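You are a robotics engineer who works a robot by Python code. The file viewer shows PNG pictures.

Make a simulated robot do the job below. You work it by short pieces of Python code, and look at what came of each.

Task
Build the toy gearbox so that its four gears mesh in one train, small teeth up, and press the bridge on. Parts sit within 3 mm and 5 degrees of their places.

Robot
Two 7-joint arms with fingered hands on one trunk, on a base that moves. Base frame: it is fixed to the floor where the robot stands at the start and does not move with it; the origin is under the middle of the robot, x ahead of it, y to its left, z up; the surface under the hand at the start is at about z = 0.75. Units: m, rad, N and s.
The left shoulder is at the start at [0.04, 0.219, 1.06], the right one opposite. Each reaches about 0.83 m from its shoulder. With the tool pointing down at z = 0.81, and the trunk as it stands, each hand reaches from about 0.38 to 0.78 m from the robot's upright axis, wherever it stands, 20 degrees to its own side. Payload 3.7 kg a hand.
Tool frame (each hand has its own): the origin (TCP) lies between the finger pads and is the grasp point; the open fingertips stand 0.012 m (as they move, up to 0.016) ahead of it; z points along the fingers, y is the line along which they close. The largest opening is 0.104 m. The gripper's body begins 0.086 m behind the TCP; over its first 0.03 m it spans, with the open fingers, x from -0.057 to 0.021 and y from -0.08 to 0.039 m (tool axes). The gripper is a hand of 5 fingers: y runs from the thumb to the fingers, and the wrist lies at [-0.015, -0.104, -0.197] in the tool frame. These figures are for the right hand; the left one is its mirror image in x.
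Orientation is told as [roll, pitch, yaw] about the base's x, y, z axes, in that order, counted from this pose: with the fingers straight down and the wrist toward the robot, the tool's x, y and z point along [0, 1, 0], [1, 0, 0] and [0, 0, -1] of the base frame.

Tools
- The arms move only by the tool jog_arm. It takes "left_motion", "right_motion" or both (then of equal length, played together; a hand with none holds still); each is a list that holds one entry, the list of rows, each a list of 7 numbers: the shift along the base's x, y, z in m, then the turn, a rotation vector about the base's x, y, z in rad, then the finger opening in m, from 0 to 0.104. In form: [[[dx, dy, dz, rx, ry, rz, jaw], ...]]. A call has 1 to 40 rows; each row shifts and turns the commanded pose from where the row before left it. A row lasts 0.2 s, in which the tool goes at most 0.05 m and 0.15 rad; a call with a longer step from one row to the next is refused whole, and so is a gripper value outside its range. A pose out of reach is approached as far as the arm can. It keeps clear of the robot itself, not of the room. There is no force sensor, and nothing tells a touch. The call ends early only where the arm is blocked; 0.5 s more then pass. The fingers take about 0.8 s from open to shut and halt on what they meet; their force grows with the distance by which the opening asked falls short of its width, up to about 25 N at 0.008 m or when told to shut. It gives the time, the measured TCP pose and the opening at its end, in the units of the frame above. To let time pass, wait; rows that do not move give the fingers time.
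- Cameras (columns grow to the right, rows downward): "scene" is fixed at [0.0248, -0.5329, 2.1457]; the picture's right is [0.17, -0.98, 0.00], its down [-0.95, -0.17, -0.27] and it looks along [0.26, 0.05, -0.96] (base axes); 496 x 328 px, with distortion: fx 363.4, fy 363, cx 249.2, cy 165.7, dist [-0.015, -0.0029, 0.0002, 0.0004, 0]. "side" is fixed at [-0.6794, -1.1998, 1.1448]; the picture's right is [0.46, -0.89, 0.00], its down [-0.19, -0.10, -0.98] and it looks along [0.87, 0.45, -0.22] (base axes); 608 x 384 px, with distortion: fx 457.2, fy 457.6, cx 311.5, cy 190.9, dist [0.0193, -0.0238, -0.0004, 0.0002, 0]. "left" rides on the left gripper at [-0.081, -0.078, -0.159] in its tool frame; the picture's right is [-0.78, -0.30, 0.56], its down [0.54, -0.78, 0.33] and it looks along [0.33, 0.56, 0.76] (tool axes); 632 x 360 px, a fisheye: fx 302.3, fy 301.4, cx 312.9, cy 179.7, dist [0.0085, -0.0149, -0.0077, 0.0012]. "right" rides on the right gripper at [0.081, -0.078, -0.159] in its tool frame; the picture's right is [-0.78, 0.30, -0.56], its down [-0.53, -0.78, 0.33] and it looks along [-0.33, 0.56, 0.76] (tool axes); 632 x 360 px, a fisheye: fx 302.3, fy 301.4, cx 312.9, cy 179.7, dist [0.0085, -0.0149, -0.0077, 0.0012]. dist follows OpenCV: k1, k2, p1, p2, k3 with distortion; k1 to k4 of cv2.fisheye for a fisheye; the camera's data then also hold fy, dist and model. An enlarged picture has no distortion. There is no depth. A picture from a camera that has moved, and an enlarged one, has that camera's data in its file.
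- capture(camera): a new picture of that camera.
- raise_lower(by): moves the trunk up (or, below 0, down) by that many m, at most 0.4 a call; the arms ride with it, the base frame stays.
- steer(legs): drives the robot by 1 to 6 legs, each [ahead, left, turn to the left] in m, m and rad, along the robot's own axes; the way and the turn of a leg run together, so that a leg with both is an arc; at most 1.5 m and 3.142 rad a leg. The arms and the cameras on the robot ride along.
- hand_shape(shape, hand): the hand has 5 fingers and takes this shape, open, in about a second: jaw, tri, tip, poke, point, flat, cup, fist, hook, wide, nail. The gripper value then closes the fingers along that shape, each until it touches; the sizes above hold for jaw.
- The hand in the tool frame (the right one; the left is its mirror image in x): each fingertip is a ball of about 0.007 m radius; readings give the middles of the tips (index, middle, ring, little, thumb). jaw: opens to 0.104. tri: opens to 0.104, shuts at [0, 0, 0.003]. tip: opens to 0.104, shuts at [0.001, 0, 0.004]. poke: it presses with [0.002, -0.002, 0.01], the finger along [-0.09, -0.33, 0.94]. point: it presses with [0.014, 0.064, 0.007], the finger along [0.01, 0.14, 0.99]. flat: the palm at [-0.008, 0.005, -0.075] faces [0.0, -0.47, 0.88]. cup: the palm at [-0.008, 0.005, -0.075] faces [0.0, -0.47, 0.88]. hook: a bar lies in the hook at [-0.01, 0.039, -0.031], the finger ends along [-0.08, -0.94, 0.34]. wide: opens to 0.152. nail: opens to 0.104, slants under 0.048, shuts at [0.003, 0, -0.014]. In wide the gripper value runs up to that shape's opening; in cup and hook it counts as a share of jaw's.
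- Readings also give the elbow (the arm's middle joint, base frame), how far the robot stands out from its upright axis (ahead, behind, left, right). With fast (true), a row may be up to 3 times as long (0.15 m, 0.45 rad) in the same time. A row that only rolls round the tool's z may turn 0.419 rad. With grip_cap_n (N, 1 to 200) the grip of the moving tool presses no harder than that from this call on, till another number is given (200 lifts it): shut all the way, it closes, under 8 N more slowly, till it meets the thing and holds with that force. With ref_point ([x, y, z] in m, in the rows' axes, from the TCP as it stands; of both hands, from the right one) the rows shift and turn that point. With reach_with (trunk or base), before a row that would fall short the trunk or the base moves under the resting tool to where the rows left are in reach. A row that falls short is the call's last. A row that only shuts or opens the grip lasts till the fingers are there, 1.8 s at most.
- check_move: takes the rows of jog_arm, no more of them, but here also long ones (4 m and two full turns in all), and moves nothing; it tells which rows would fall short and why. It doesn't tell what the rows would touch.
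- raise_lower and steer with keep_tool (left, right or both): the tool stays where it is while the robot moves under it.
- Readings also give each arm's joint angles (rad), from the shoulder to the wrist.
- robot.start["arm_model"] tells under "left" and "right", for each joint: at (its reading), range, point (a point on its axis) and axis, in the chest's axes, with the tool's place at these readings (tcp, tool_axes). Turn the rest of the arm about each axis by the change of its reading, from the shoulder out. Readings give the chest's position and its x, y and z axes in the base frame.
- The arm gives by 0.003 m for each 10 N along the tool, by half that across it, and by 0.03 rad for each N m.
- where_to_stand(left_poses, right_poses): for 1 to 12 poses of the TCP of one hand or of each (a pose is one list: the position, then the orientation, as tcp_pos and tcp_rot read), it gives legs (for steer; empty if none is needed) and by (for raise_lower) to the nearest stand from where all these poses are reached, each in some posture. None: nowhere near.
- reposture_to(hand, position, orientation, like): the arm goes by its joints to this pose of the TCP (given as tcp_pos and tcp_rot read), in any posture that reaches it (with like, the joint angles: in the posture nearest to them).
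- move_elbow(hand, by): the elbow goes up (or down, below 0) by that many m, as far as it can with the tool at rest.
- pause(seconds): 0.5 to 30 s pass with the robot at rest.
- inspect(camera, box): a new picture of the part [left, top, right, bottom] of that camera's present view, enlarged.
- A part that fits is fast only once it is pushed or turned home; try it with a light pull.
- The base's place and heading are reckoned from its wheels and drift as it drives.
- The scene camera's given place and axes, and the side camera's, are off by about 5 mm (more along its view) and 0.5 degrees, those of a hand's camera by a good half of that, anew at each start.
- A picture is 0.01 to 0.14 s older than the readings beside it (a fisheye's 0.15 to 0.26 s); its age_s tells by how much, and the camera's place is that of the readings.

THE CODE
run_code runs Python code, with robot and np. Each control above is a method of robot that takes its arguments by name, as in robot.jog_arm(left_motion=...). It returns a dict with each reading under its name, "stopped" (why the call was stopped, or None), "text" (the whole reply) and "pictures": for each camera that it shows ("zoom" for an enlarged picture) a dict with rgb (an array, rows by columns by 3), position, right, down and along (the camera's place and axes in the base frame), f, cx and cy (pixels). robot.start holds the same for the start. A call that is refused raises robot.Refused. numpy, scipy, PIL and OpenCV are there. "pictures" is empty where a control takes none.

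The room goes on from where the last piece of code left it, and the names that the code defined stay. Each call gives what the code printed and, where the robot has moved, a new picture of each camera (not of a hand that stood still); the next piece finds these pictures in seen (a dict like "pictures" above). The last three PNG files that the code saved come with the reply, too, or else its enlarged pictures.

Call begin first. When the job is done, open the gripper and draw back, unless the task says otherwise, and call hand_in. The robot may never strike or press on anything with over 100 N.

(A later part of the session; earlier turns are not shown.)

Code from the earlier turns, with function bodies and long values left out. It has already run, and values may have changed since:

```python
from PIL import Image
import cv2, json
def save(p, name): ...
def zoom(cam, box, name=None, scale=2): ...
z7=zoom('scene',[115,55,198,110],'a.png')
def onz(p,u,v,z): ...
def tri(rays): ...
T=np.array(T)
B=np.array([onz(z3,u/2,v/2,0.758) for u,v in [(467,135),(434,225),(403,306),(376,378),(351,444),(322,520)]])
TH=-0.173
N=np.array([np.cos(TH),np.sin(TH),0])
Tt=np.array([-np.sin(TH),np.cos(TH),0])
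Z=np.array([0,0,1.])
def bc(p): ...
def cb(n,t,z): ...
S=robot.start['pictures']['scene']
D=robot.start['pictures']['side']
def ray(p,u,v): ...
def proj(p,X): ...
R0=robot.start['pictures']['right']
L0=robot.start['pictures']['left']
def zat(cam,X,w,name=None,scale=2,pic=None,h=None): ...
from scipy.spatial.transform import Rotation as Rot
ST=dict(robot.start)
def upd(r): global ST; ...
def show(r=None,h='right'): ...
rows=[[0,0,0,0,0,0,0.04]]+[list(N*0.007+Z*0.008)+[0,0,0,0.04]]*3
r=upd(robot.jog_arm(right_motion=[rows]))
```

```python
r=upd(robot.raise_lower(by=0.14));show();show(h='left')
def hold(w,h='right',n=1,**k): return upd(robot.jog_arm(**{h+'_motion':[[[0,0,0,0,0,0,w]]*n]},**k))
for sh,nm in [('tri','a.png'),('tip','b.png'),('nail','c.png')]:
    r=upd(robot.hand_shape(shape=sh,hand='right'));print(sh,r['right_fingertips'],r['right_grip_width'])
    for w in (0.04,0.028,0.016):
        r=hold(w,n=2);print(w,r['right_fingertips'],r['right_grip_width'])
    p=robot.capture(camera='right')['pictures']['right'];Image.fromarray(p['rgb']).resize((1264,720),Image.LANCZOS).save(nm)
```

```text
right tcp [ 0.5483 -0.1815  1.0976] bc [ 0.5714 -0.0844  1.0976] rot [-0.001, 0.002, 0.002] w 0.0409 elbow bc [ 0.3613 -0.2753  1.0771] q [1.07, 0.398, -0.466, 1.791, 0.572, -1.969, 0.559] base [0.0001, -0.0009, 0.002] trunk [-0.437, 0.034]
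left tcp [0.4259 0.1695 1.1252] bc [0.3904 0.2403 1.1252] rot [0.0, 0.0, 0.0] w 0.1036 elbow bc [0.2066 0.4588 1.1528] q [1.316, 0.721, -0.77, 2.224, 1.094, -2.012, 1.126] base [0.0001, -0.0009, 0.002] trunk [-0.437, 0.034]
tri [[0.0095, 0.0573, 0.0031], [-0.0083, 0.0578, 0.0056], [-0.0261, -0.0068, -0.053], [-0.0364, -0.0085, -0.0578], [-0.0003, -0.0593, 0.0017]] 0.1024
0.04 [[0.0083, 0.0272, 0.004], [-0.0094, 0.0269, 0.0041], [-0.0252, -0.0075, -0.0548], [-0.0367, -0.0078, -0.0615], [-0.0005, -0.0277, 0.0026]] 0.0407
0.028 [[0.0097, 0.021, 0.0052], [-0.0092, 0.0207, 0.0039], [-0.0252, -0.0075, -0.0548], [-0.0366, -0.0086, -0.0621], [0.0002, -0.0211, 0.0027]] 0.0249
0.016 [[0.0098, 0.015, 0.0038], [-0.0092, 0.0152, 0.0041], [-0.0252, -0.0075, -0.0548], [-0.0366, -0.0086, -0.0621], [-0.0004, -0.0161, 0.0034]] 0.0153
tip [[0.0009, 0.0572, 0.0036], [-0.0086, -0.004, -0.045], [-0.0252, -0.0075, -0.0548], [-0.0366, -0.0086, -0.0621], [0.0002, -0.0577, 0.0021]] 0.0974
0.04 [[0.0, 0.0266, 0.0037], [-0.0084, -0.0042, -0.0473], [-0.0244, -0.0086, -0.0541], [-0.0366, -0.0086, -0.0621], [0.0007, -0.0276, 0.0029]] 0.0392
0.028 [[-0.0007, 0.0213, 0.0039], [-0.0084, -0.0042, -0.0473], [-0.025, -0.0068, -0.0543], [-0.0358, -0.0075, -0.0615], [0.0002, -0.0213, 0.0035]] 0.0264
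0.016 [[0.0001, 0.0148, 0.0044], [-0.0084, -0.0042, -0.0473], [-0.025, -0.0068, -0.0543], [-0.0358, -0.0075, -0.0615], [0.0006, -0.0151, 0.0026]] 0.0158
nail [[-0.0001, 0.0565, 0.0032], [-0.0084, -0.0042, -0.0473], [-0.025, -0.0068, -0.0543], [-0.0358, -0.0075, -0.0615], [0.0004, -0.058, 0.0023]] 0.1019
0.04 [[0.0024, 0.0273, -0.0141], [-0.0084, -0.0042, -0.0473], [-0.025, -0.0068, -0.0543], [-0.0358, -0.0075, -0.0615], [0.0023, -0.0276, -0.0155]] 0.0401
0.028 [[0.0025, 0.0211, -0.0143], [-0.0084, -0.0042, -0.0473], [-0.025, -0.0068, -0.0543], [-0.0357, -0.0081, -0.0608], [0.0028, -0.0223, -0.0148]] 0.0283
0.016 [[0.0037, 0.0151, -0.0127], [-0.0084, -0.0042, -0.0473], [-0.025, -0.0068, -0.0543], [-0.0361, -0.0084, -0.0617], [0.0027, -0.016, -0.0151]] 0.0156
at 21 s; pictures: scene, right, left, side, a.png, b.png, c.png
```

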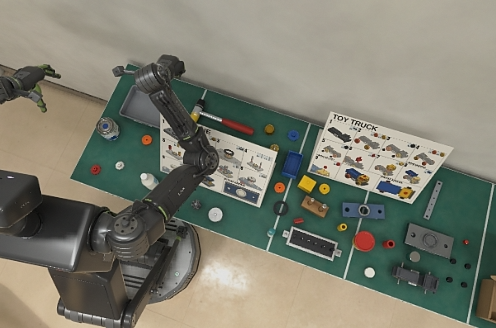

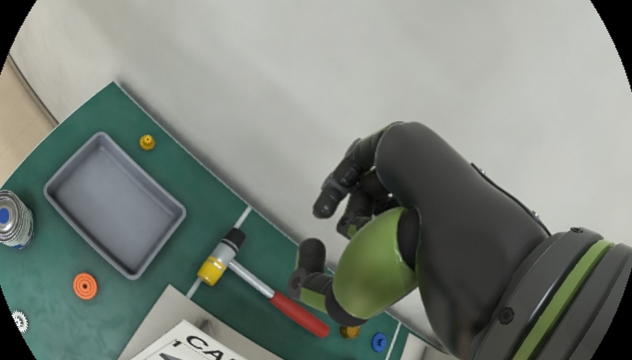

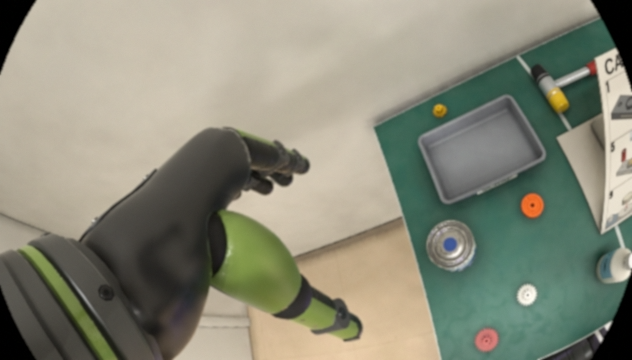

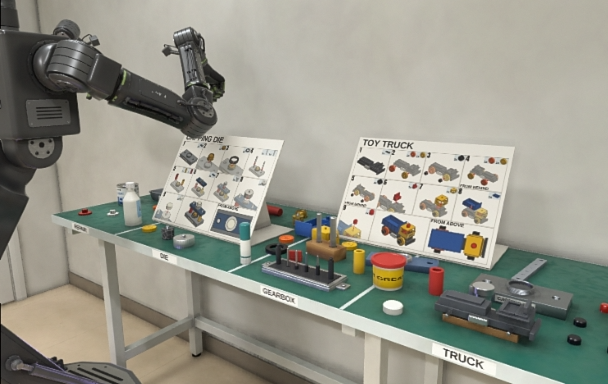

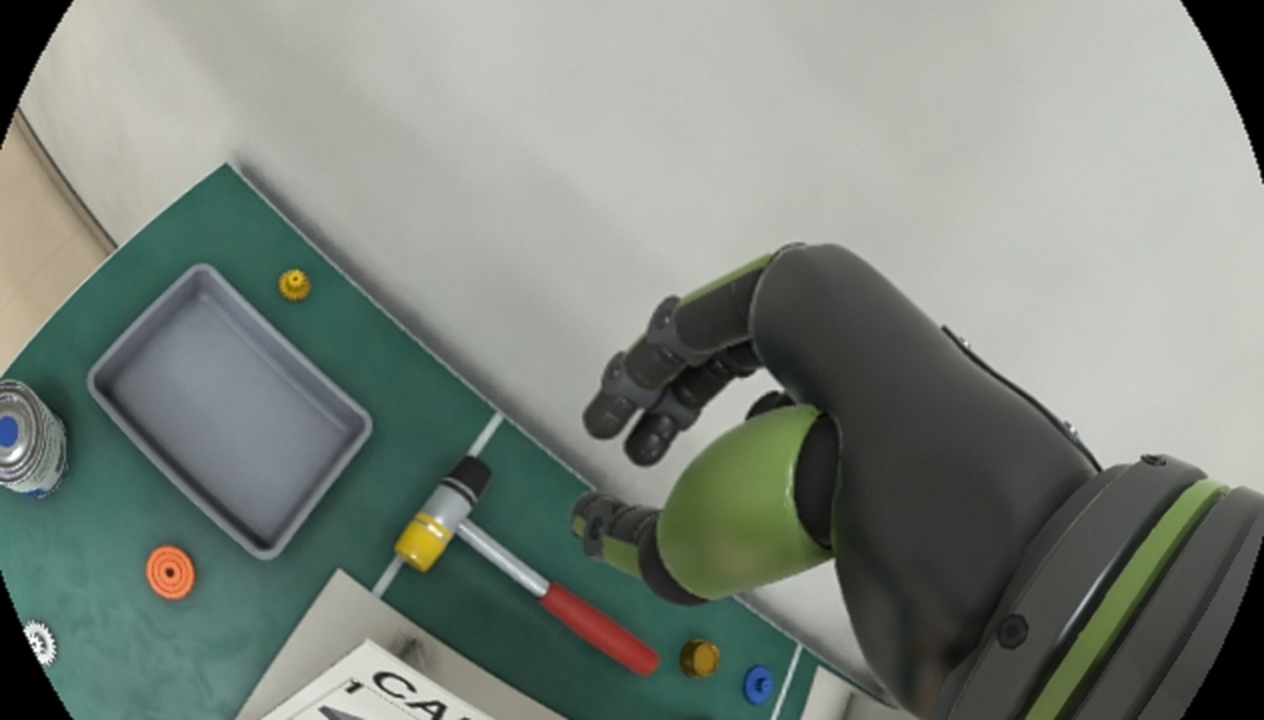

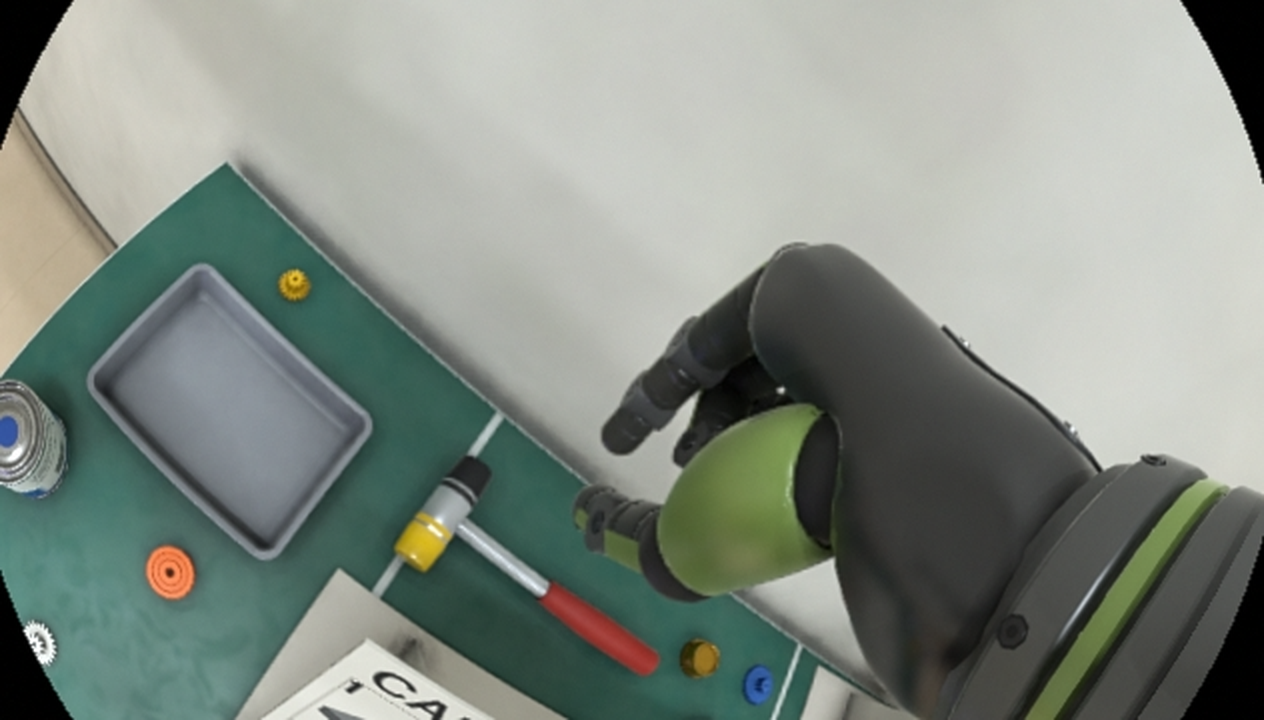

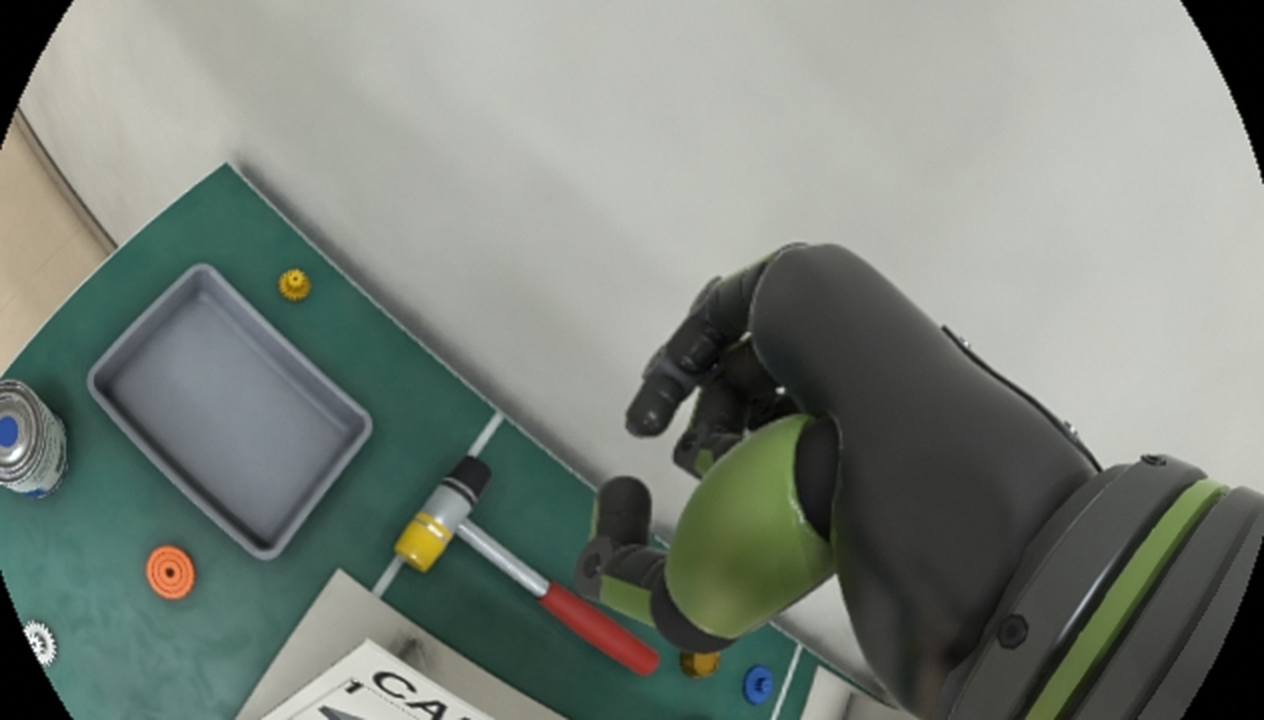

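```python
r=upd(robot.hand_shape(shape='tri',hand='right'))
def onn(p,u,v,n):
    o,d=ray(p,u,v); return o+d*(n-o@N)/(d@N)
for u,v in [(104,262),(116,262),(112,340),(126,340),(368,345),(385,345),(193,357),(130,352)]:
    print((u,v),bc(onn(D,u,v,0.24)),bc(onz(D,u,v,0.0)))
for u,v in [(199,250),(190,280),(170,298),(190,225),(130,208)]:
    print((u,v),onz(S,u,v,0.2),onz(S,u,v,0.3))
zoom('scene',[0,150,260,328],'a.png')
```

```text
(104, 262) [0.24   0.0775 0.6023] [1.0203 1.6059 0.    ]
(116, 262) [0.24   0.0036 0.6198] [1.0695 1.541  0.    ]
(112, 340) [0.24   0.0776 0.3254] [0.5191 0.6242 0.    ]
(126, 340) [ 0.24   -0.0117  0.3572] [0.5586 0.572  0.    ]
(368, 345) [ 0.24   -0.9005  0.6631] [ 1.2073 -0.3522  0.    ]
(385, 345) [ 0.24   -0.9369  0.6764] [ 1.2548 -0.4142  0.    ]
(193, 357) [ 0.24   -0.3535  0.4273] [0.6585 0.2095 0.    ]
(130, 352) [ 0.24   -0.0291  0.3209] [0.5137 0.4653 0.    ]
(199, 250) [ 0.0631 -0.2597  0.2   ] [ 0.0611 -0.2738  0.3   ]
(190, 280) [-0.0919 -0.2456  0.2   ] [-0.0859 -0.2604  0.3   ]
(170, 298) [-0.1949 -0.1646  0.2   ] [-0.1836 -0.1836  0.3   ]
(190, 225) [ 0.182  -0.1853  0.2   ] [ 0.1739 -0.2032  0.3   ]
(130, 208) [0.2145 0.1535 0.2   ] [0.2048 0.1183 0.3   ]
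at 22 s; pictures: scene, right, side, a.png
```

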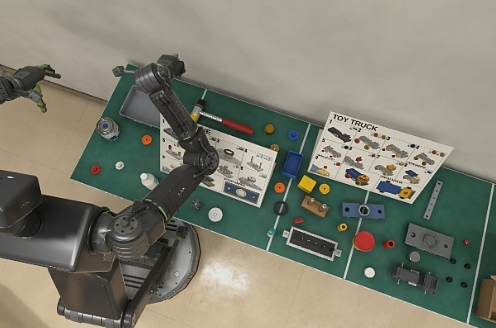

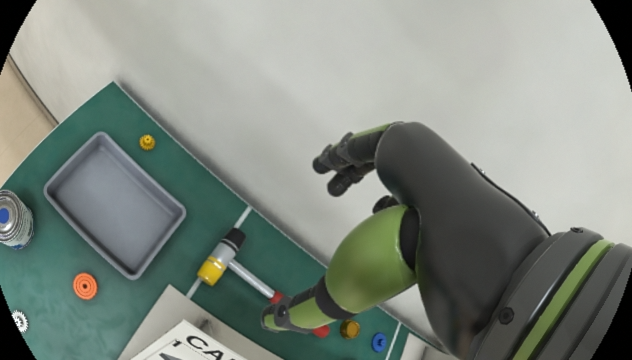

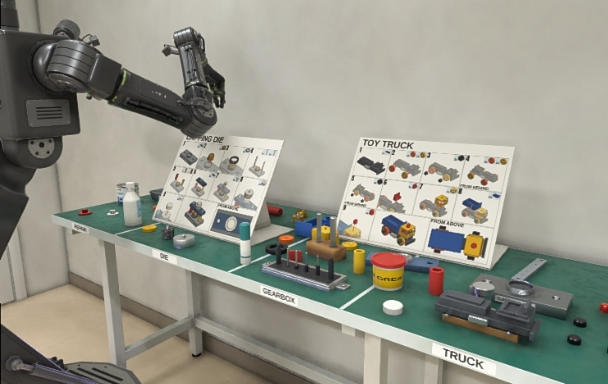

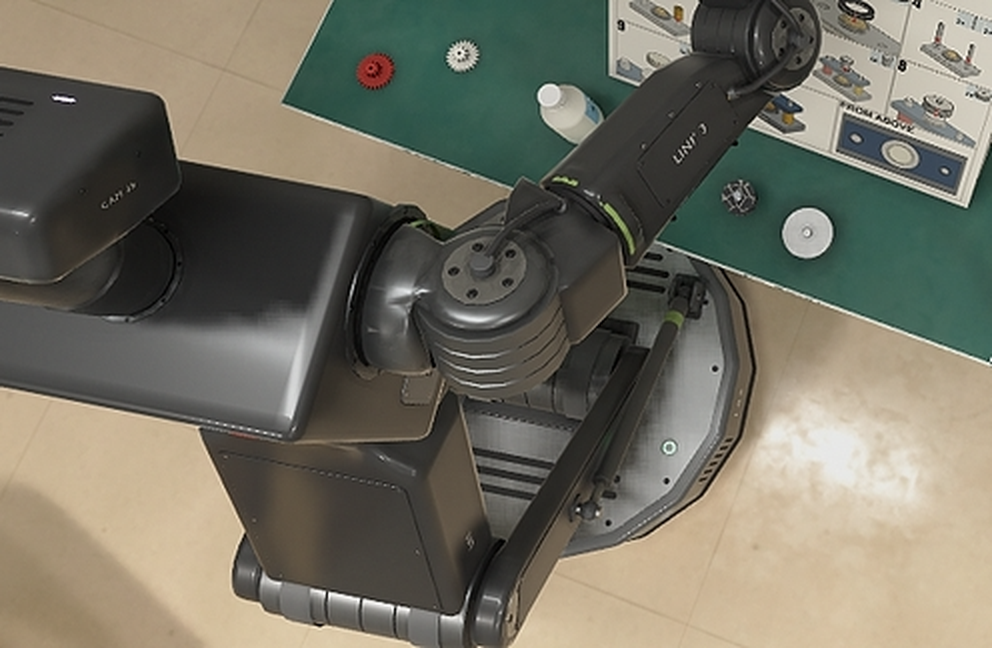

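```python
def drive(n,t,head=TH):
    x,y,h=ST['robot x, y, heading']; tgt=cb(n,t,0)
    legs=[]
    if abs(head-h)>0.01: legs.append([0,0,head-h]); h=head
    d=tgt[:2]-[x,y]; c,s=np.cos(h),np.sin(h)
    legs.append([float(c*d[0]+s*d[1]),float(-s*d[0]+c*d[1]),0])
    r=upd(robot.steer(legs=legs)); x,y,h=r['robot x, y, heading']; print('base bc',bc(np.array([x,y,0])),h); return r
r=upd(robot.steer(legs=[[-0.06,0,0]]))
drive(-0.03,0.33);show();show(h='left')
```

```text
base bc [-0.033   0.3381  0.    ] -0.163
right tcp [0.5378 0.0649 1.101 ] bc [0.5186 0.1565 1.101 ] rot [-0.001, 0.0, -0.168] w 0.1029 elbow bc [0.2805 0.0008 1.078 ] q [1.073, 0.396, -0.466, 1.791, 0.574, -1.97, 0.559] base [0.0257, 0.3387, -0.163] trunk [-0.438, 0.034]
left tcp [0.474  0.4302 1.1264] bc [0.3929 0.5054 1.1264] rot [-0.002, 0.001, -0.169] w 0.1036 elbow bc [0.2507 0.7546 1.1533] q [1.318, 0.719, -0.77, 2.225, 1.096, -2.014, 1.127] base [0.0257, 0.3387, -0.163] trunk [-0.438, 0.034]
at 27 s; pictures: scene, right, left, side
```

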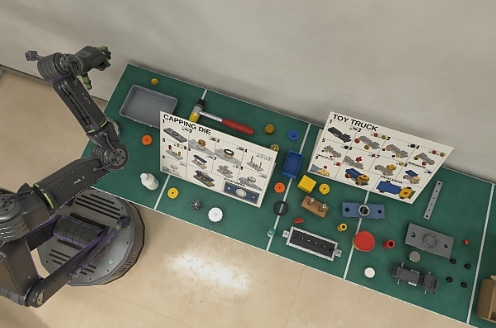

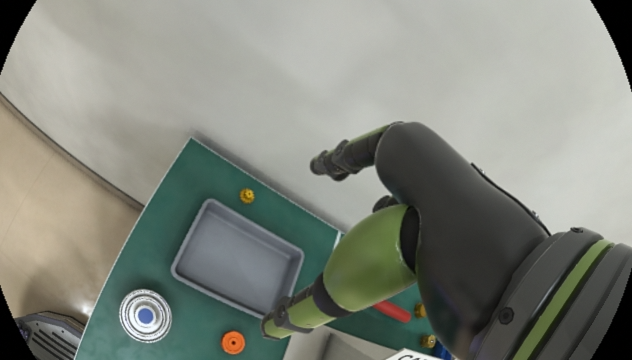

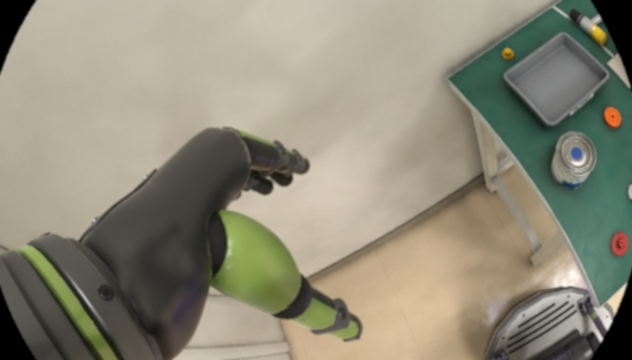

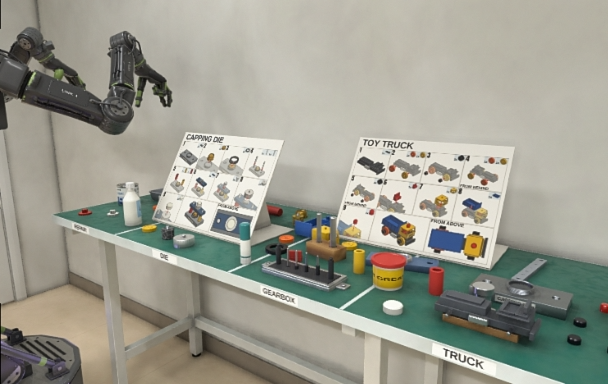

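```python
RT0=np.array([[0,1,0],[1,0,0],[0,0,-1.]]).T
def Rof(rot): return Rot.from_euler('xyz',rot).as_matrix()@RT0
def pose(h='right',r=None):
    r=r or ST; return np.array(r[h+'_tcp_pos']),Rof(r[h+'_tcp_rot'])
W={'right':0.104,'left':0.104}
def rows_rel(d,rv,w,step=0.03,rstep=0.1,nmin=1):
    n=int(max(nmin,np.ceil(np.linalg.norm(d)/step),np.ceil(np.linalg.norm(rv)/rstep)))
    return [[float(x) for x in np.array(d)/n]+[float(x) for x in np.array(rv)/n]+[float(w)]]*n
def rel(d=(0,0,0),rv=(0,0,0),w=None,h='right',step=0.03,rstep=0.1,**k):
    if w is not None: W[h]=w
    rows=rows_rel(d,rv,W[h],step,rstep)
    while rows:
        r=upd(robot.jog_arm(**{h+'_motion':[rows[:40]]},**k)); rows=rows[40:]
        if r['stopped']: break
    return r
def delta(pos,rot,h='right'):
    p,R=pose(h); return np.array(pos)-p, Rot.from_matrix(Rof(rot)@R.T).as_rotvec()
def goto(pos,yaw=TH,w=None,h='right',rp=(0,0),**k):
    d,rv=delta(pos,[rp[0],rp[1],yaw],h); return rel(d,rv,w,h,**k)
def chk(pos,yaw=TH,h='right',rp=(0,0)):
    d,rv=delta(pos,[rp[0],rp[1],yaw],h); print(robot.check_move(**{h+'_motion':[rows_rel(d,rv,W[h],0.05,0.15)]})['text'])
Lp=seen['left'];Rp=seen['right']
print('wall foot',[bc(onz(Lp,u,v,0)) for u,v in [(400,233),(450,202),(330,270)]])
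print('bench corner',bc(onz(Rp,191,138,0.75)),bc(onz(Lp,449,79,0.75)))
print('yellow',tri([ray(Rp,247,196),ray(Lp,508,53)]))
print('tray',[ (bc(x),e) for x,e in [tri([ray(Rp,209,199),ray(Lp,504,73)]),tri([ray(Rp,305,254),ray(Lp,563,33)])]])
chk(cb(0.66,0.117,0.95))
chk(cb(0.694,0.117,0.766))
chk(cb(0.694,0.117,0.766),TH-0.6)
chk(cb(0.694,0.117,0.766),TH+0.6)
```

```text
wall foot [array([0.7306, 0.6843, 0.    ]), array([0.7343, 0.4224, 0.    ]), array([0.7352, 1.0746, 0.    ])]
bench corner [0.73   0.2803 0.75  ] [0.7205 0.2761 0.75  ]
yellow (array([0.698 , 0.0116, 0.7591]), [0.00253054904199816, 0.0025305490419982655])
tray [(array([0.6253, 0.1945, 0.7975]), [0.0016905628223502426, 0.0016905628223502277]), (array([ 0.6448, -0.0227,  0.7596]), [0.001440414935542134, 0.0014404149355420946])]
every row is in reach
right fingertips at the last pose, as now bent (base frame): [[0.725, 0.0, 0.944], [0.727, -0.017, 0.944], [0.659, -0.022, 1.003], [0.656, -0.033, 1.01], [0.611, 0.012, 0.946]]
right hand would fall short: row 8 (row 8: the arm is stretched; short by 0.018 m and 0.0 rad; the last pose is in reach with the trunk moved by -0.05 m; with reach_with the robot looks for a place from which the rows are in reach)
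right fingertips at the last pose, as now bent (base frame): [[0.758, -0.006, 0.76], [0.76, -0.022, 0.76], [0.692, -0.028, 0.819], [0.689, -0.038, 0.826], [0.644, 0.006, 0.762]]
right hand would fall short: row 8 (row 8: the arm is stretched; short by 0.03 m and 0.052 rad; the last pose is in reach with the trunk moved by -0.1 m; with reach_with the robot looks for a place from which the rows are in reach)
right fingertips at the last pose, as now bent (base frame): [[0.748, -0.036, 0.76], [0.74, -0.051, 0.76], [0.681, -0.017, 0.819], [0.673, -0.024, 0.826], [0.66, 0.038, 0.762]]
right hand would fall short: row 8 (row 8: the arm is stretched; short by 0.048 m and 0.07 rad; the last pose is in reach with the trunk moved by -0.2 m; with reach_with the robot looks for a place from which the rows are in reach)
right fingertips at the last pose, as now bent (base frame): [[0.749, 0.026, 0.76], [0.76, 0.013, 0.76], [0.707, -0.03, 0.819], [0.711, -0.04, 0.826], [0.649, -0.029, 0.762]]
at 27 s; pictures: scene, side
```

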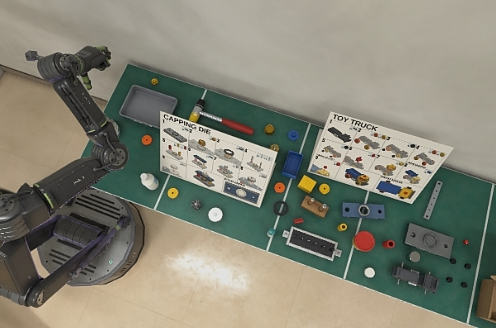

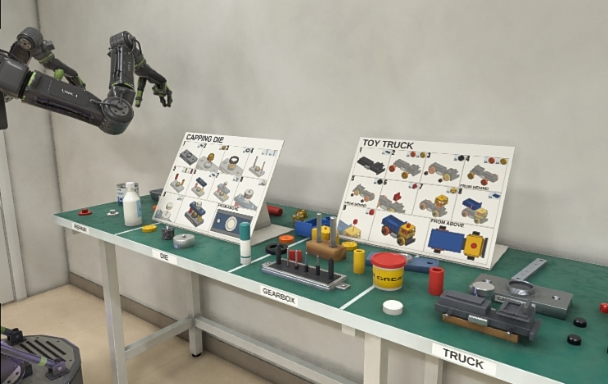

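```python
r=rel(w=0.03); r=hold(0.03)
def cap(cam='right',name=None,s=2):
    p=robot.capture(camera=cam)['pictures'][cam]
    if name: im=Image.fromarray(p['rgb']);im.resize((im.width*s,im.height*s),Image.LANCZOS).save(name)
    return p
Rp=cap('right','a.png')
tp,tR=pose()
print('cam in tool',tR.T@(Rp['position']-tp))
zh=zat('side',tp+Z*0.04,90,'b.png')
zh2=zat('scene',tp+Z*0.04,90,'c.png')
print(ST['right_fingertips'])
```

```text
cam in tool [ 0.0808 -0.0775 -0.1586]
[[0.0088, 0.0217, 0.0043], [-0.008, 0.0224, 0.0033], [-0.025, -0.0068, -0.0543], [-0.0365, -0.0074, -0.0619], [-0.0002, -0.0227, 0.0032]]
at 30 s; pictures: scene, right, side, a.png, b.png, c.png
```

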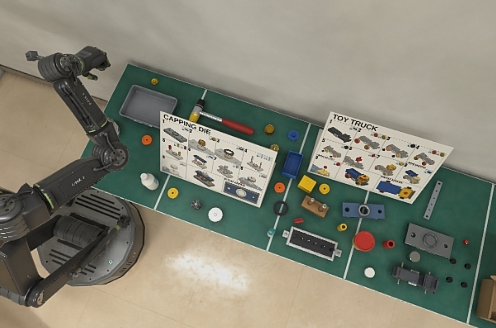

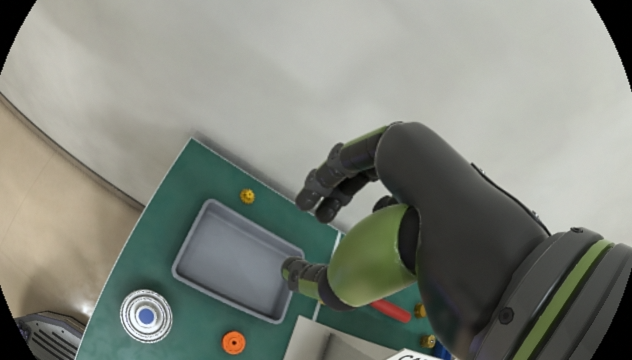

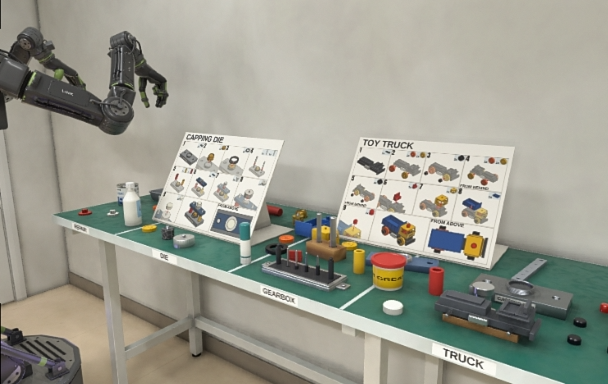

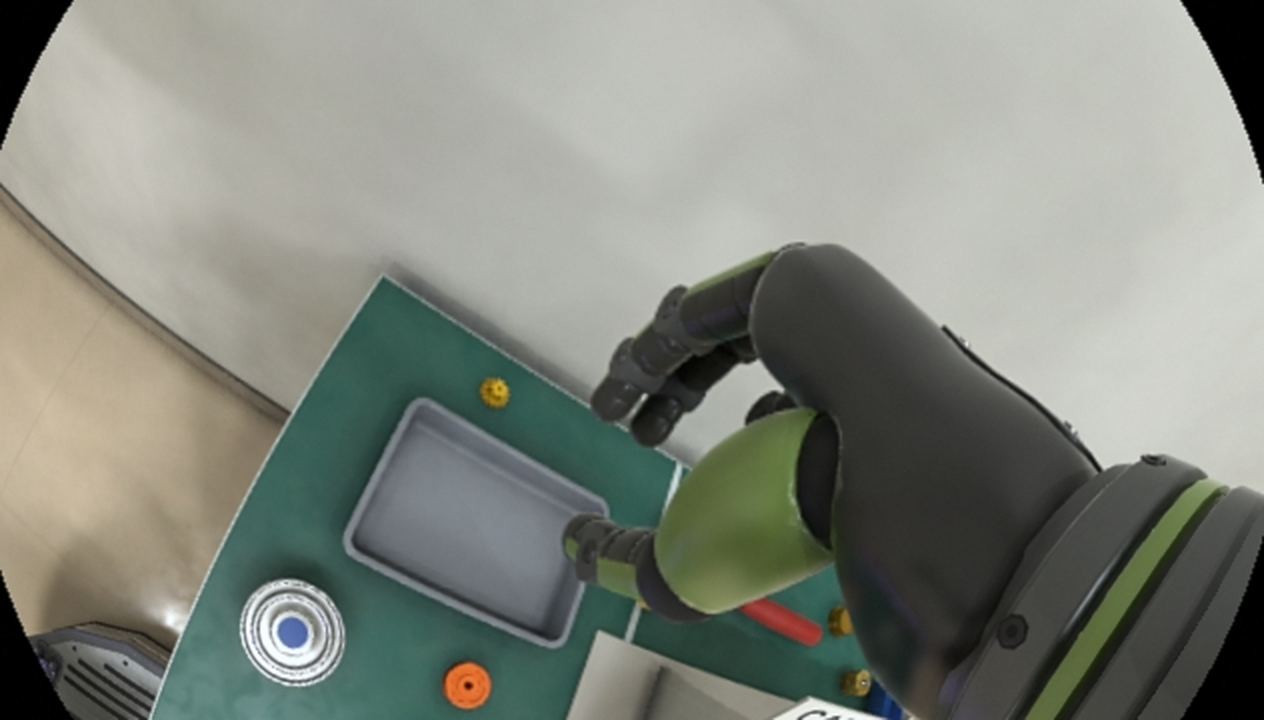

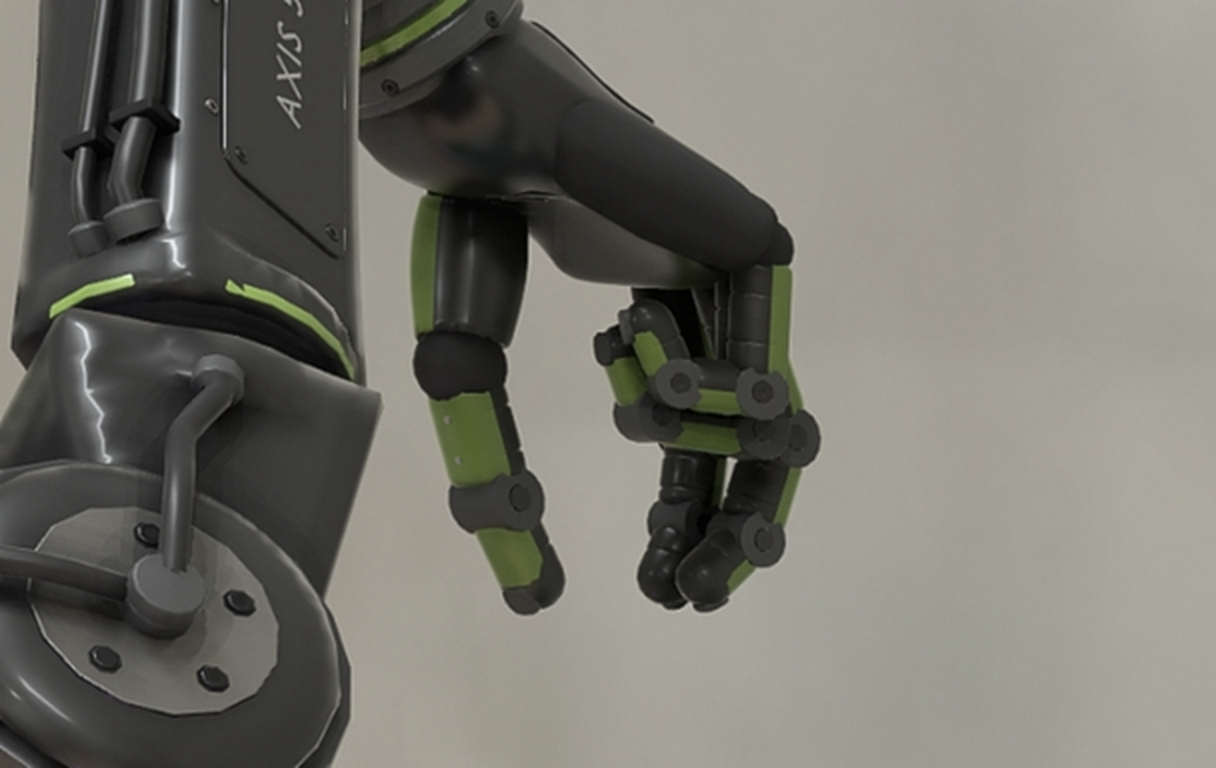

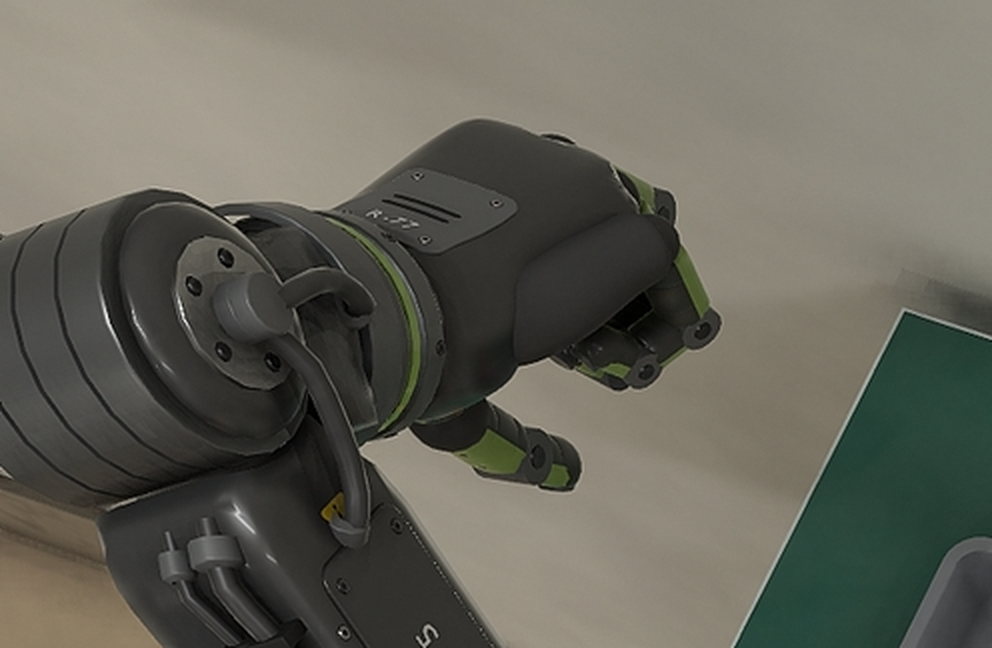

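```python
def ontoolx(p,u,v,x):
    o,d=ray(p,u,v); o=tR.T@(o-tp); d=tR.T@d; return o+d*(x-o[0])/d[0]
for u,v in [(795,243),(720,270),(675,287),(625,340),(592,405)]: print('idx',ontoolx(Rp,u/2,v/2,0.012))
for u,v in [(563,545),(580,583),(637,603),(680,621)]: print('thumb',ontoolx(Rp,u/2,v/2,0.003))
for u,v,x in [(820,437,-0.012),(786,540,-0.012),(703,575,-0.008),(665,572,0.009),(538,582,0),(450,505,0.003),(415,360,0.003)]: print('side',ontoolx(zh,u/2,v/2,x))
# tray from the earlier pictures
for a,b,c in [((112,59),(238,350),None)]:
    print(bc(tri([ray(R0,*a),ray(z7,b[0]/2,b[1]/2)])[0]))
print(bc(tri([ray(R0,112,59),ray(L0,392,98)])[0]),bc(tri([ray(R0,226,165),ray(L0,503,43)])[0]))
print([bc(onz(z7,u/2,v/2,0.79)) for u,v in [(250,349),(474,420),(600,462)]])
```

```text
idx [ 0.012   0.0438 -0.0773]
idx [ 0.012   0.054  -0.0444]
idx [ 0.012   0.0615 -0.0187]
idx [0.012  0.0486 0.0052]
idx [0.012  0.0218 0.0112]
thumb [ 0.003  -0.0269  0.0123]
thumb [ 0.003  -0.0406 -0.0076]
thumb [ 0.003  -0.0468 -0.0387]
thumb [ 0.003  -0.0512 -0.0567]
side [-0.012   0.0564 -0.0256]
side [-0.012   0.0435  0.0013]
side [-0.008   0.0198  0.01  ]
side [0.009  0.02   0.0095]
side [ 0.     -0.0246  0.0107]
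side [ 0.003  -0.0466 -0.0093]
side [ 0.003  -0.0533 -0.0457]
[0.6413 0.1892 0.7708]
[0.6289 0.1848 0.7864] [ 0.6326 -0.0143  0.784 ]
[array([0.6399, 0.17  , 0.79  ]), array([0.6415, 0.0844, 0.79  ]), array([0.6417, 0.0363, 0.79  ])]
at 30 s; pictures: none, as the robot has not moved
```

```python
drive(0.01,0.40)
r=goto(cb(0.63,0.125,1.05));
r=upd(robot.raise_lower(by=-0.08));show()
r=goto(cb(0.64,0.125,0.90));show()
def hz(X,w=60,name=None,scale=1,cam='right'):
    # enlarged hand picture about the point X
    tp,tR=pose(cam); c=CAMT[cam]
    p=dict(robot.start['pictures'][cam]); p.update(position=tp+tR@c['pos'],right=tR@c['right'],down=tR@c['down'],along=tR@c['along'])
    u,v=proj(p,X); u=np.clip(u,w/2,632-w/2); v=np.clip(v,w/2,360-w/2)
    box=[int(round(u-w/2)),int(round(v-w/2)),int(round(u-w/2))+w,int(round(v-w/2))+w]
    z=zoom(cam,box,name,scale); z['tp']=tp; z['tR']=tR; z['cam']=cam; return z
CAMT={}
for h in ('right','left'):
    tp,tR=pose(h,robot.start);p=robot.start['pictures'][h]
    CAMT[h]=dict(pos=tR.T@(p['position']-tp),right=tR.T@p['right'],down=tR.T@p['down'],along=tR.T@p['along'])
print(CAMT)
G=np.array([0.698,0.0116,0.76])
V=[hz(G,70,'a.png')]
print({k:v for k,v in V[0].items() if k!='rgb'})
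```

```text
base bc [0.0119 0.3946 0.    ] -0.166
right tcp [0.6423 0.0122 0.9717] bc [0.6306 0.1226 0.9717] rot [0.002, 0.006, -0.175] w 0.0306 elbow bc [0.3033 0.0201 0.9981] q [1.052, 0.553, -0.468, 1.478, 0.654, -1.639, 0.347] base [0.0795, 0.3865, -0.166] trunk [-0.358, 0.114]
right tcp [0.6518 0.0155 0.8981] bc [0.6394 0.1275 0.8981] rot [-0.003, -0.004, -0.173] w 0.0306 elbow bc [0.2836 0.0231 0.9659] q [0.913, 0.545, -0.485, 1.457, 0.595, -1.475, 0.351] base [0.0795, 0.3865, -0.166] trunk [-0.358, 0.114]
{'right': {'pos': array([ 0.0811, -0.0785, -0.1574]), 'right': array([-0.7763,  0.2939, -0.5576]), 'down': array([-0.5335, -0.7774,  0.333 ]), 'along': array([-0.3356,  0.556 ,  0.7603])}, 'left': {'pos': array([-0.081 , -0.0792, -0.1586]), 'right': array([-0.7755, -0.2955,  0.5578]), 'down': array([ 0.535 , -0.7769,  0.3321]), 'along': array([0.3352, 0.5559, 0.7607])}}
{'position': array([0.5872, 0.1094, 1.0563]), 'right': array([ 0.1567, -0.8126,  0.5614]), 'down': array([-0.8568, -0.3945, -0.3321]), 'along': array([ 0.4913, -0.4289, -0.758 ]), 'f': 2357.6, 'cx': 837.2, 'cy': -8.6, 'age_s': 0.23, 'tp': array([0.6518, 0.0155, 0.8981]), 'tR': array([[ 0.1721,  0.9851,  0.0034],
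       [ 0.9851, -0.1721, -0.0036],
       [-0.003 ,  0.004 , -1.    ]]), 'cam': 'right'}
at 36 s; pictures: scene, right, left, side, a.png
```

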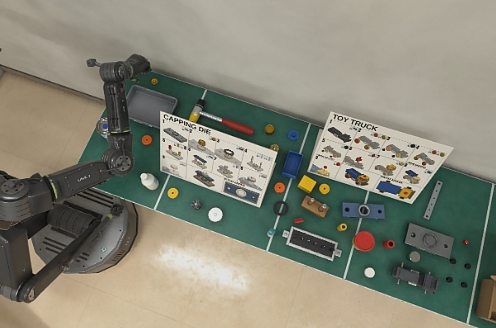

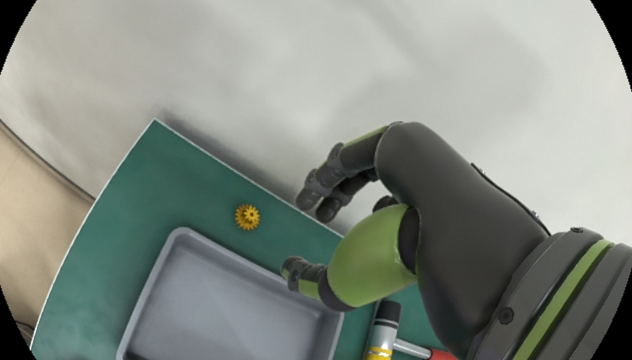

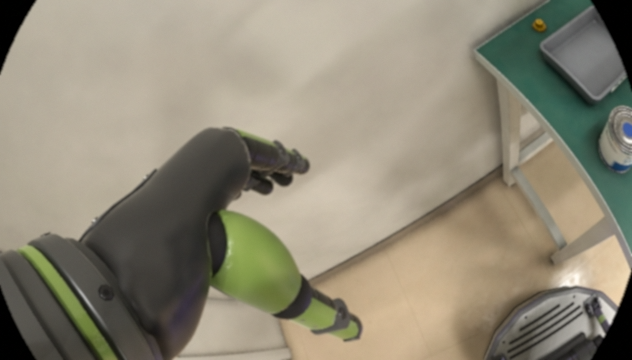

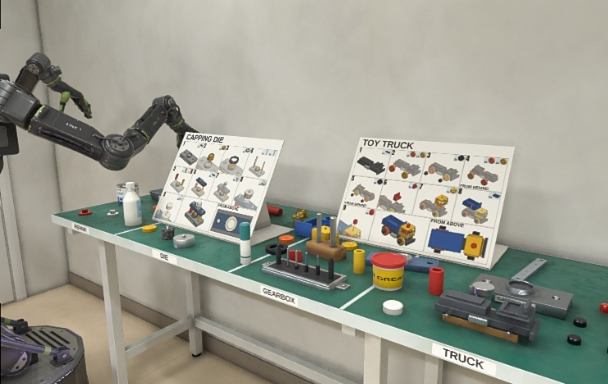

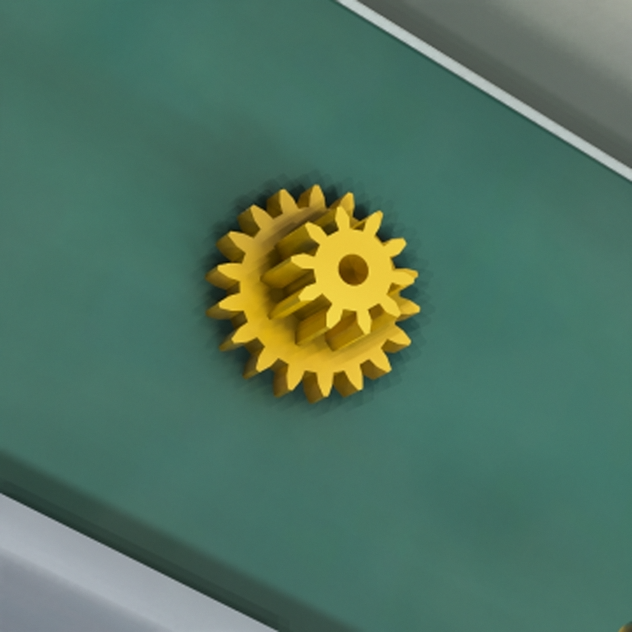

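```python
def holes(p,amin=150,amax=9000):
    g=cv2.GaussianBlur(p['rgb'].astype(np.float32).max(2),(0,0),1.0)
    out=[]
    for th in range(60,245,6):
        m=(g<th).astype(np.uint8)
        cs,hi=cv2.findContours(m,cv2.RETR_CCOMP,cv2.CHAIN_APPROX_NONE)
        for c,hh in zip(cs,hi[0] if hi is not None else []):
            a=cv2.contourArea(c)
            if hh[3]>=0 or a<amin or a>amax: continue
            (x,y),(A,Bb),an=cv2.fitEllipse(c)
            if min(A,Bb)/max(A,Bb)<0.5: continue
            q=c[:,0,:]-[x,y];t=np.radians(an);q=np.c_[q@[np.cos(t),np.sin(t)]/(A/2),q@[-np.sin(t),np.cos(t)]/(Bb/2)]
            e=np.std(np.linalg.norm(q,axis=1))
            if e<0.035: out.append((x,y,A,Bb,th,e))
    gr=[]
    for o in out:
        for g_ in gr:
            if np.hypot(g_[0][0]-o[0],g_[0][1]-o[1])<0.3*o[2]: g_.append(o);break
        else: gr.append([o])
    res=[]
    for g_ in gr:
        g_=np.array(g_); k=g_[np.argsort(g_[:,5])[:max(1,len(g_)//3)]]; res.append(np.r_[k.mean(0),len(g_)])
    return sorted(res,key=lambda r:-r[-1])
print(holes(V[0]))
for pos,yaw,rp in [((0.64,0.125,0.84),TH,(0,0)),((0.64,0.125,0.84),TH-0.5,(0,0)),((0.66,0.125,0.84),TH-0.95,(0,0)),((0.66,0.16,0.92),TH-0.95,(0,0)),((0.66,0.16,0.92),TH+0.3,(0,0)),((0.66,0.19,0.85),TH+0.3,(0,0))]:
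    chk(cb(*pos),yaw)
```

```text
[array([352.8042, 269.4559,  30.3834,  32.8104, 208.8   ,   0.0164,
        17.    ])]
every row is in reach
right fingertips at the last pose, as now bent (base frame): [[0.675, 0.016, 0.836], [0.672, -0.001, 0.836], [0.641, -0.012, 0.895], [0.638, -0.024, 0.902], [0.629, 0.015, 0.837]]
every row is in reach
right fingertips at the last pose, as now bent (base frame): [[0.675, 0.005, 0.836], [0.664, -0.009, 0.836], [0.631, -0.004, 0.895], [0.623, -0.013, 0.902], [0.634, 0.026, 0.837]]
every row is in reach
right fingertips at the last pose, as now bent (base frame): [[0.689, -0.009, 0.836], [0.674, -0.016, 0.836], [0.646, 0.003, 0.895], [0.635, -0.001, 0.902], [0.661, 0.028, 0.837]]
every row is in reach
right fingertips at the last pose, as now bent (base frame): [[0.695, 0.026, 0.916], [0.68, 0.019, 0.916], [0.652, 0.038, 0.975], [0.641, 0.034, 0.982], [0.668, 0.063, 0.917]]
every row is in reach
right fingertips at the last pose, as now bent (base frame): [[0.698, 0.054, 0.916], [0.701, 0.037, 0.916], [0.674, 0.016, 0.975], [0.674, 0.004, 0.982], [0.655, 0.039, 0.917]]
every row is in reach
right fingertips at the last pose, as now bent (base frame): [[0.704, 0.084, 0.846], [0.706, 0.067, 0.846], [0.679, 0.046, 0.905], [0.68, 0.034, 0.912], [0.66, 0.069, 0.847]]
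at 36 s; pictures: scene, side
```

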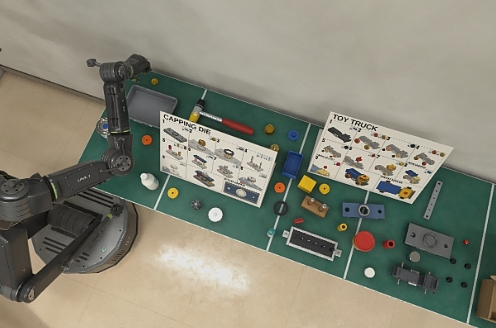

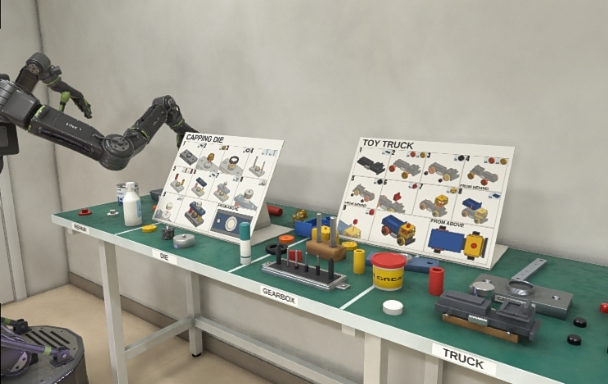

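```python
def sheet(ims,name,cols=3,size=420):
    ims=[cv2.resize(i['rgb'] if isinstance(i,dict) else i,(size,size),interpolation=cv2.INTER_AREA) for i in ims]
    while len(ims)%cols: ims.append(np.zeros_like(ims[0]))
    Image.fromarray(np.vstack([np.hstack(ims[i:i+cols]) for i in range(0,len(ims),cols)])).save(name)
G=onz(V[0],352.8,269.5,0.765);print(bc(G))
for pos,yaw in [((0.64,0.125,0.85),TH),((0.66,0.16,0.86),TH+0.25),((0.66,0.125,0.93),TH-0.3),((0.65,0.125,0.85),TH-0.5),((0.66,0.15,0.92),TH-0.95),((0.65,0.10,0.86),TH-0.95),((0.67,0.125,0.84),TH-0.95)]:
    r=goto(cb(*pos),yaw); robot.pause(seconds=0.5); r=hold(W['right']); show()
    V.append(hz(G,70)); print(holes(V[-1])[:2])
sheet(V,'a.png',4,320)
```

```text
[0.6891 0.1315 0.765 ]
right tcp [0.6511 0.0114 0.8504] bc [0.6394 0.1233 0.8504] rot [-0.003, -0.004, -0.173] w 0.0306 elbow bc [0.2688 0.023  0.9457] q [0.829, 0.541, -0.492, 1.424, 0.567, -1.367, 0.344] base [0.0795, 0.3865, -0.166] trunk [-0.358, 0.114]
[array([343.5108, 315.2149,  33.5037,  37.8871, 217.5   ,   0.0147,
        13.    ])]
right tcp [0.6801 0.0435 0.8594] bc [0.6625 0.1599 0.8594] rot [0.004, 0.002, 0.08] w 0.0306 elbow bc [0.2942 0.0433 0.9645] q [0.934, 0.471, -0.524, 1.267, 0.714, -1.314, 0.072] base [0.0795, 0.3865, -0.166] trunk [-0.358, 0.114]
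[array([344.5325, 315.4814,  29.2645,  33.8443, 192.    ,   0.0182,
         4.    ])]
right tcp [0.6706 0.0102 0.9312] bc [0.6588 0.1255 0.9312] rot [0.007, 0.002, -0.475] w 0.0306 elbow bc [0.3101 0.0469 0.9879] q [1.033, 0.454, -0.515, 1.365, 0.408, -1.607, 0.602] base [0.0795, 0.3865, -0.166] trunk [-0.358, 0.114]
[array([340.0048, 293.8685,  31.1085,  31.5046, 230.    ,   0.0164,
        10.    ])]
right tcp [0.6623 0.0106 0.8488] bc [0.6506 0.1244 0.8488] rot [-0.009, 0.001, -0.672] w 0.0306 elbow bc [0.2948 0.0609 0.9478] q [0.887, 0.415, -0.546, 1.351, 0.236, -1.553, 0.822] base [0.0795, 0.3865, -0.166] trunk [-0.358, 0.114]
[array([339.9888, 293.692 ,  36.5456,  39.3034, 218.    ,   0.0141,
        11.    ])]
right tcp [0.6751 0.0336 0.9206] bc [0.6592 0.1493 0.9206] rot [-0.003, 0.002, -1.123] w 0.0306 elbow bc [0.3432 0.1157 0.9972] q [1.112, 0.237, -0.583, 1.161, 0.044, -1.864, 1.157] base [0.0795, 0.3865, -0.166] trunk [-0.358, 0.114]
[array([339.5034, 288.0552,  31.9711,  32.4898, 231.    ,   0.0165,
        14.    ])]
right tcp [ 0.6584 -0.0134  0.8586] bc [0.6509 0.1001 0.8586] rot [0.005, -0.003, -1.124] w 0.0306 elbow bc [0.314  0.0832 0.9602] q [0.963, 0.34, -0.543, 1.22, 0.052, -1.74, 1.155] base [0.0795, 0.3865, -0.166] trunk [-0.358, 0.114]
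[array([335.4878, 273.2165,  40.8733,  42.5866, 222.    ,   0.0137,
         6.    ])]
right tcp [0.6813 0.0074 0.8412] bc [0.6699 0.1246 0.8412] rot [0.004, -0.001, -1.124] w 0.0306 elbow bc [0.3264 0.1116 0.9651] q [1.002, 0.255, -0.572, 1.065, 0.017, -1.663, 1.19] base [0.0795, 0.3865, -0.166] trunk [-0.358, 0.114]
[array([332.1277, 277.9909,  41.4894,  43.3514, 204.    ,   0.0121,
         8.    ])]
at 51 s; pictures: scene, right, side, a.png
```

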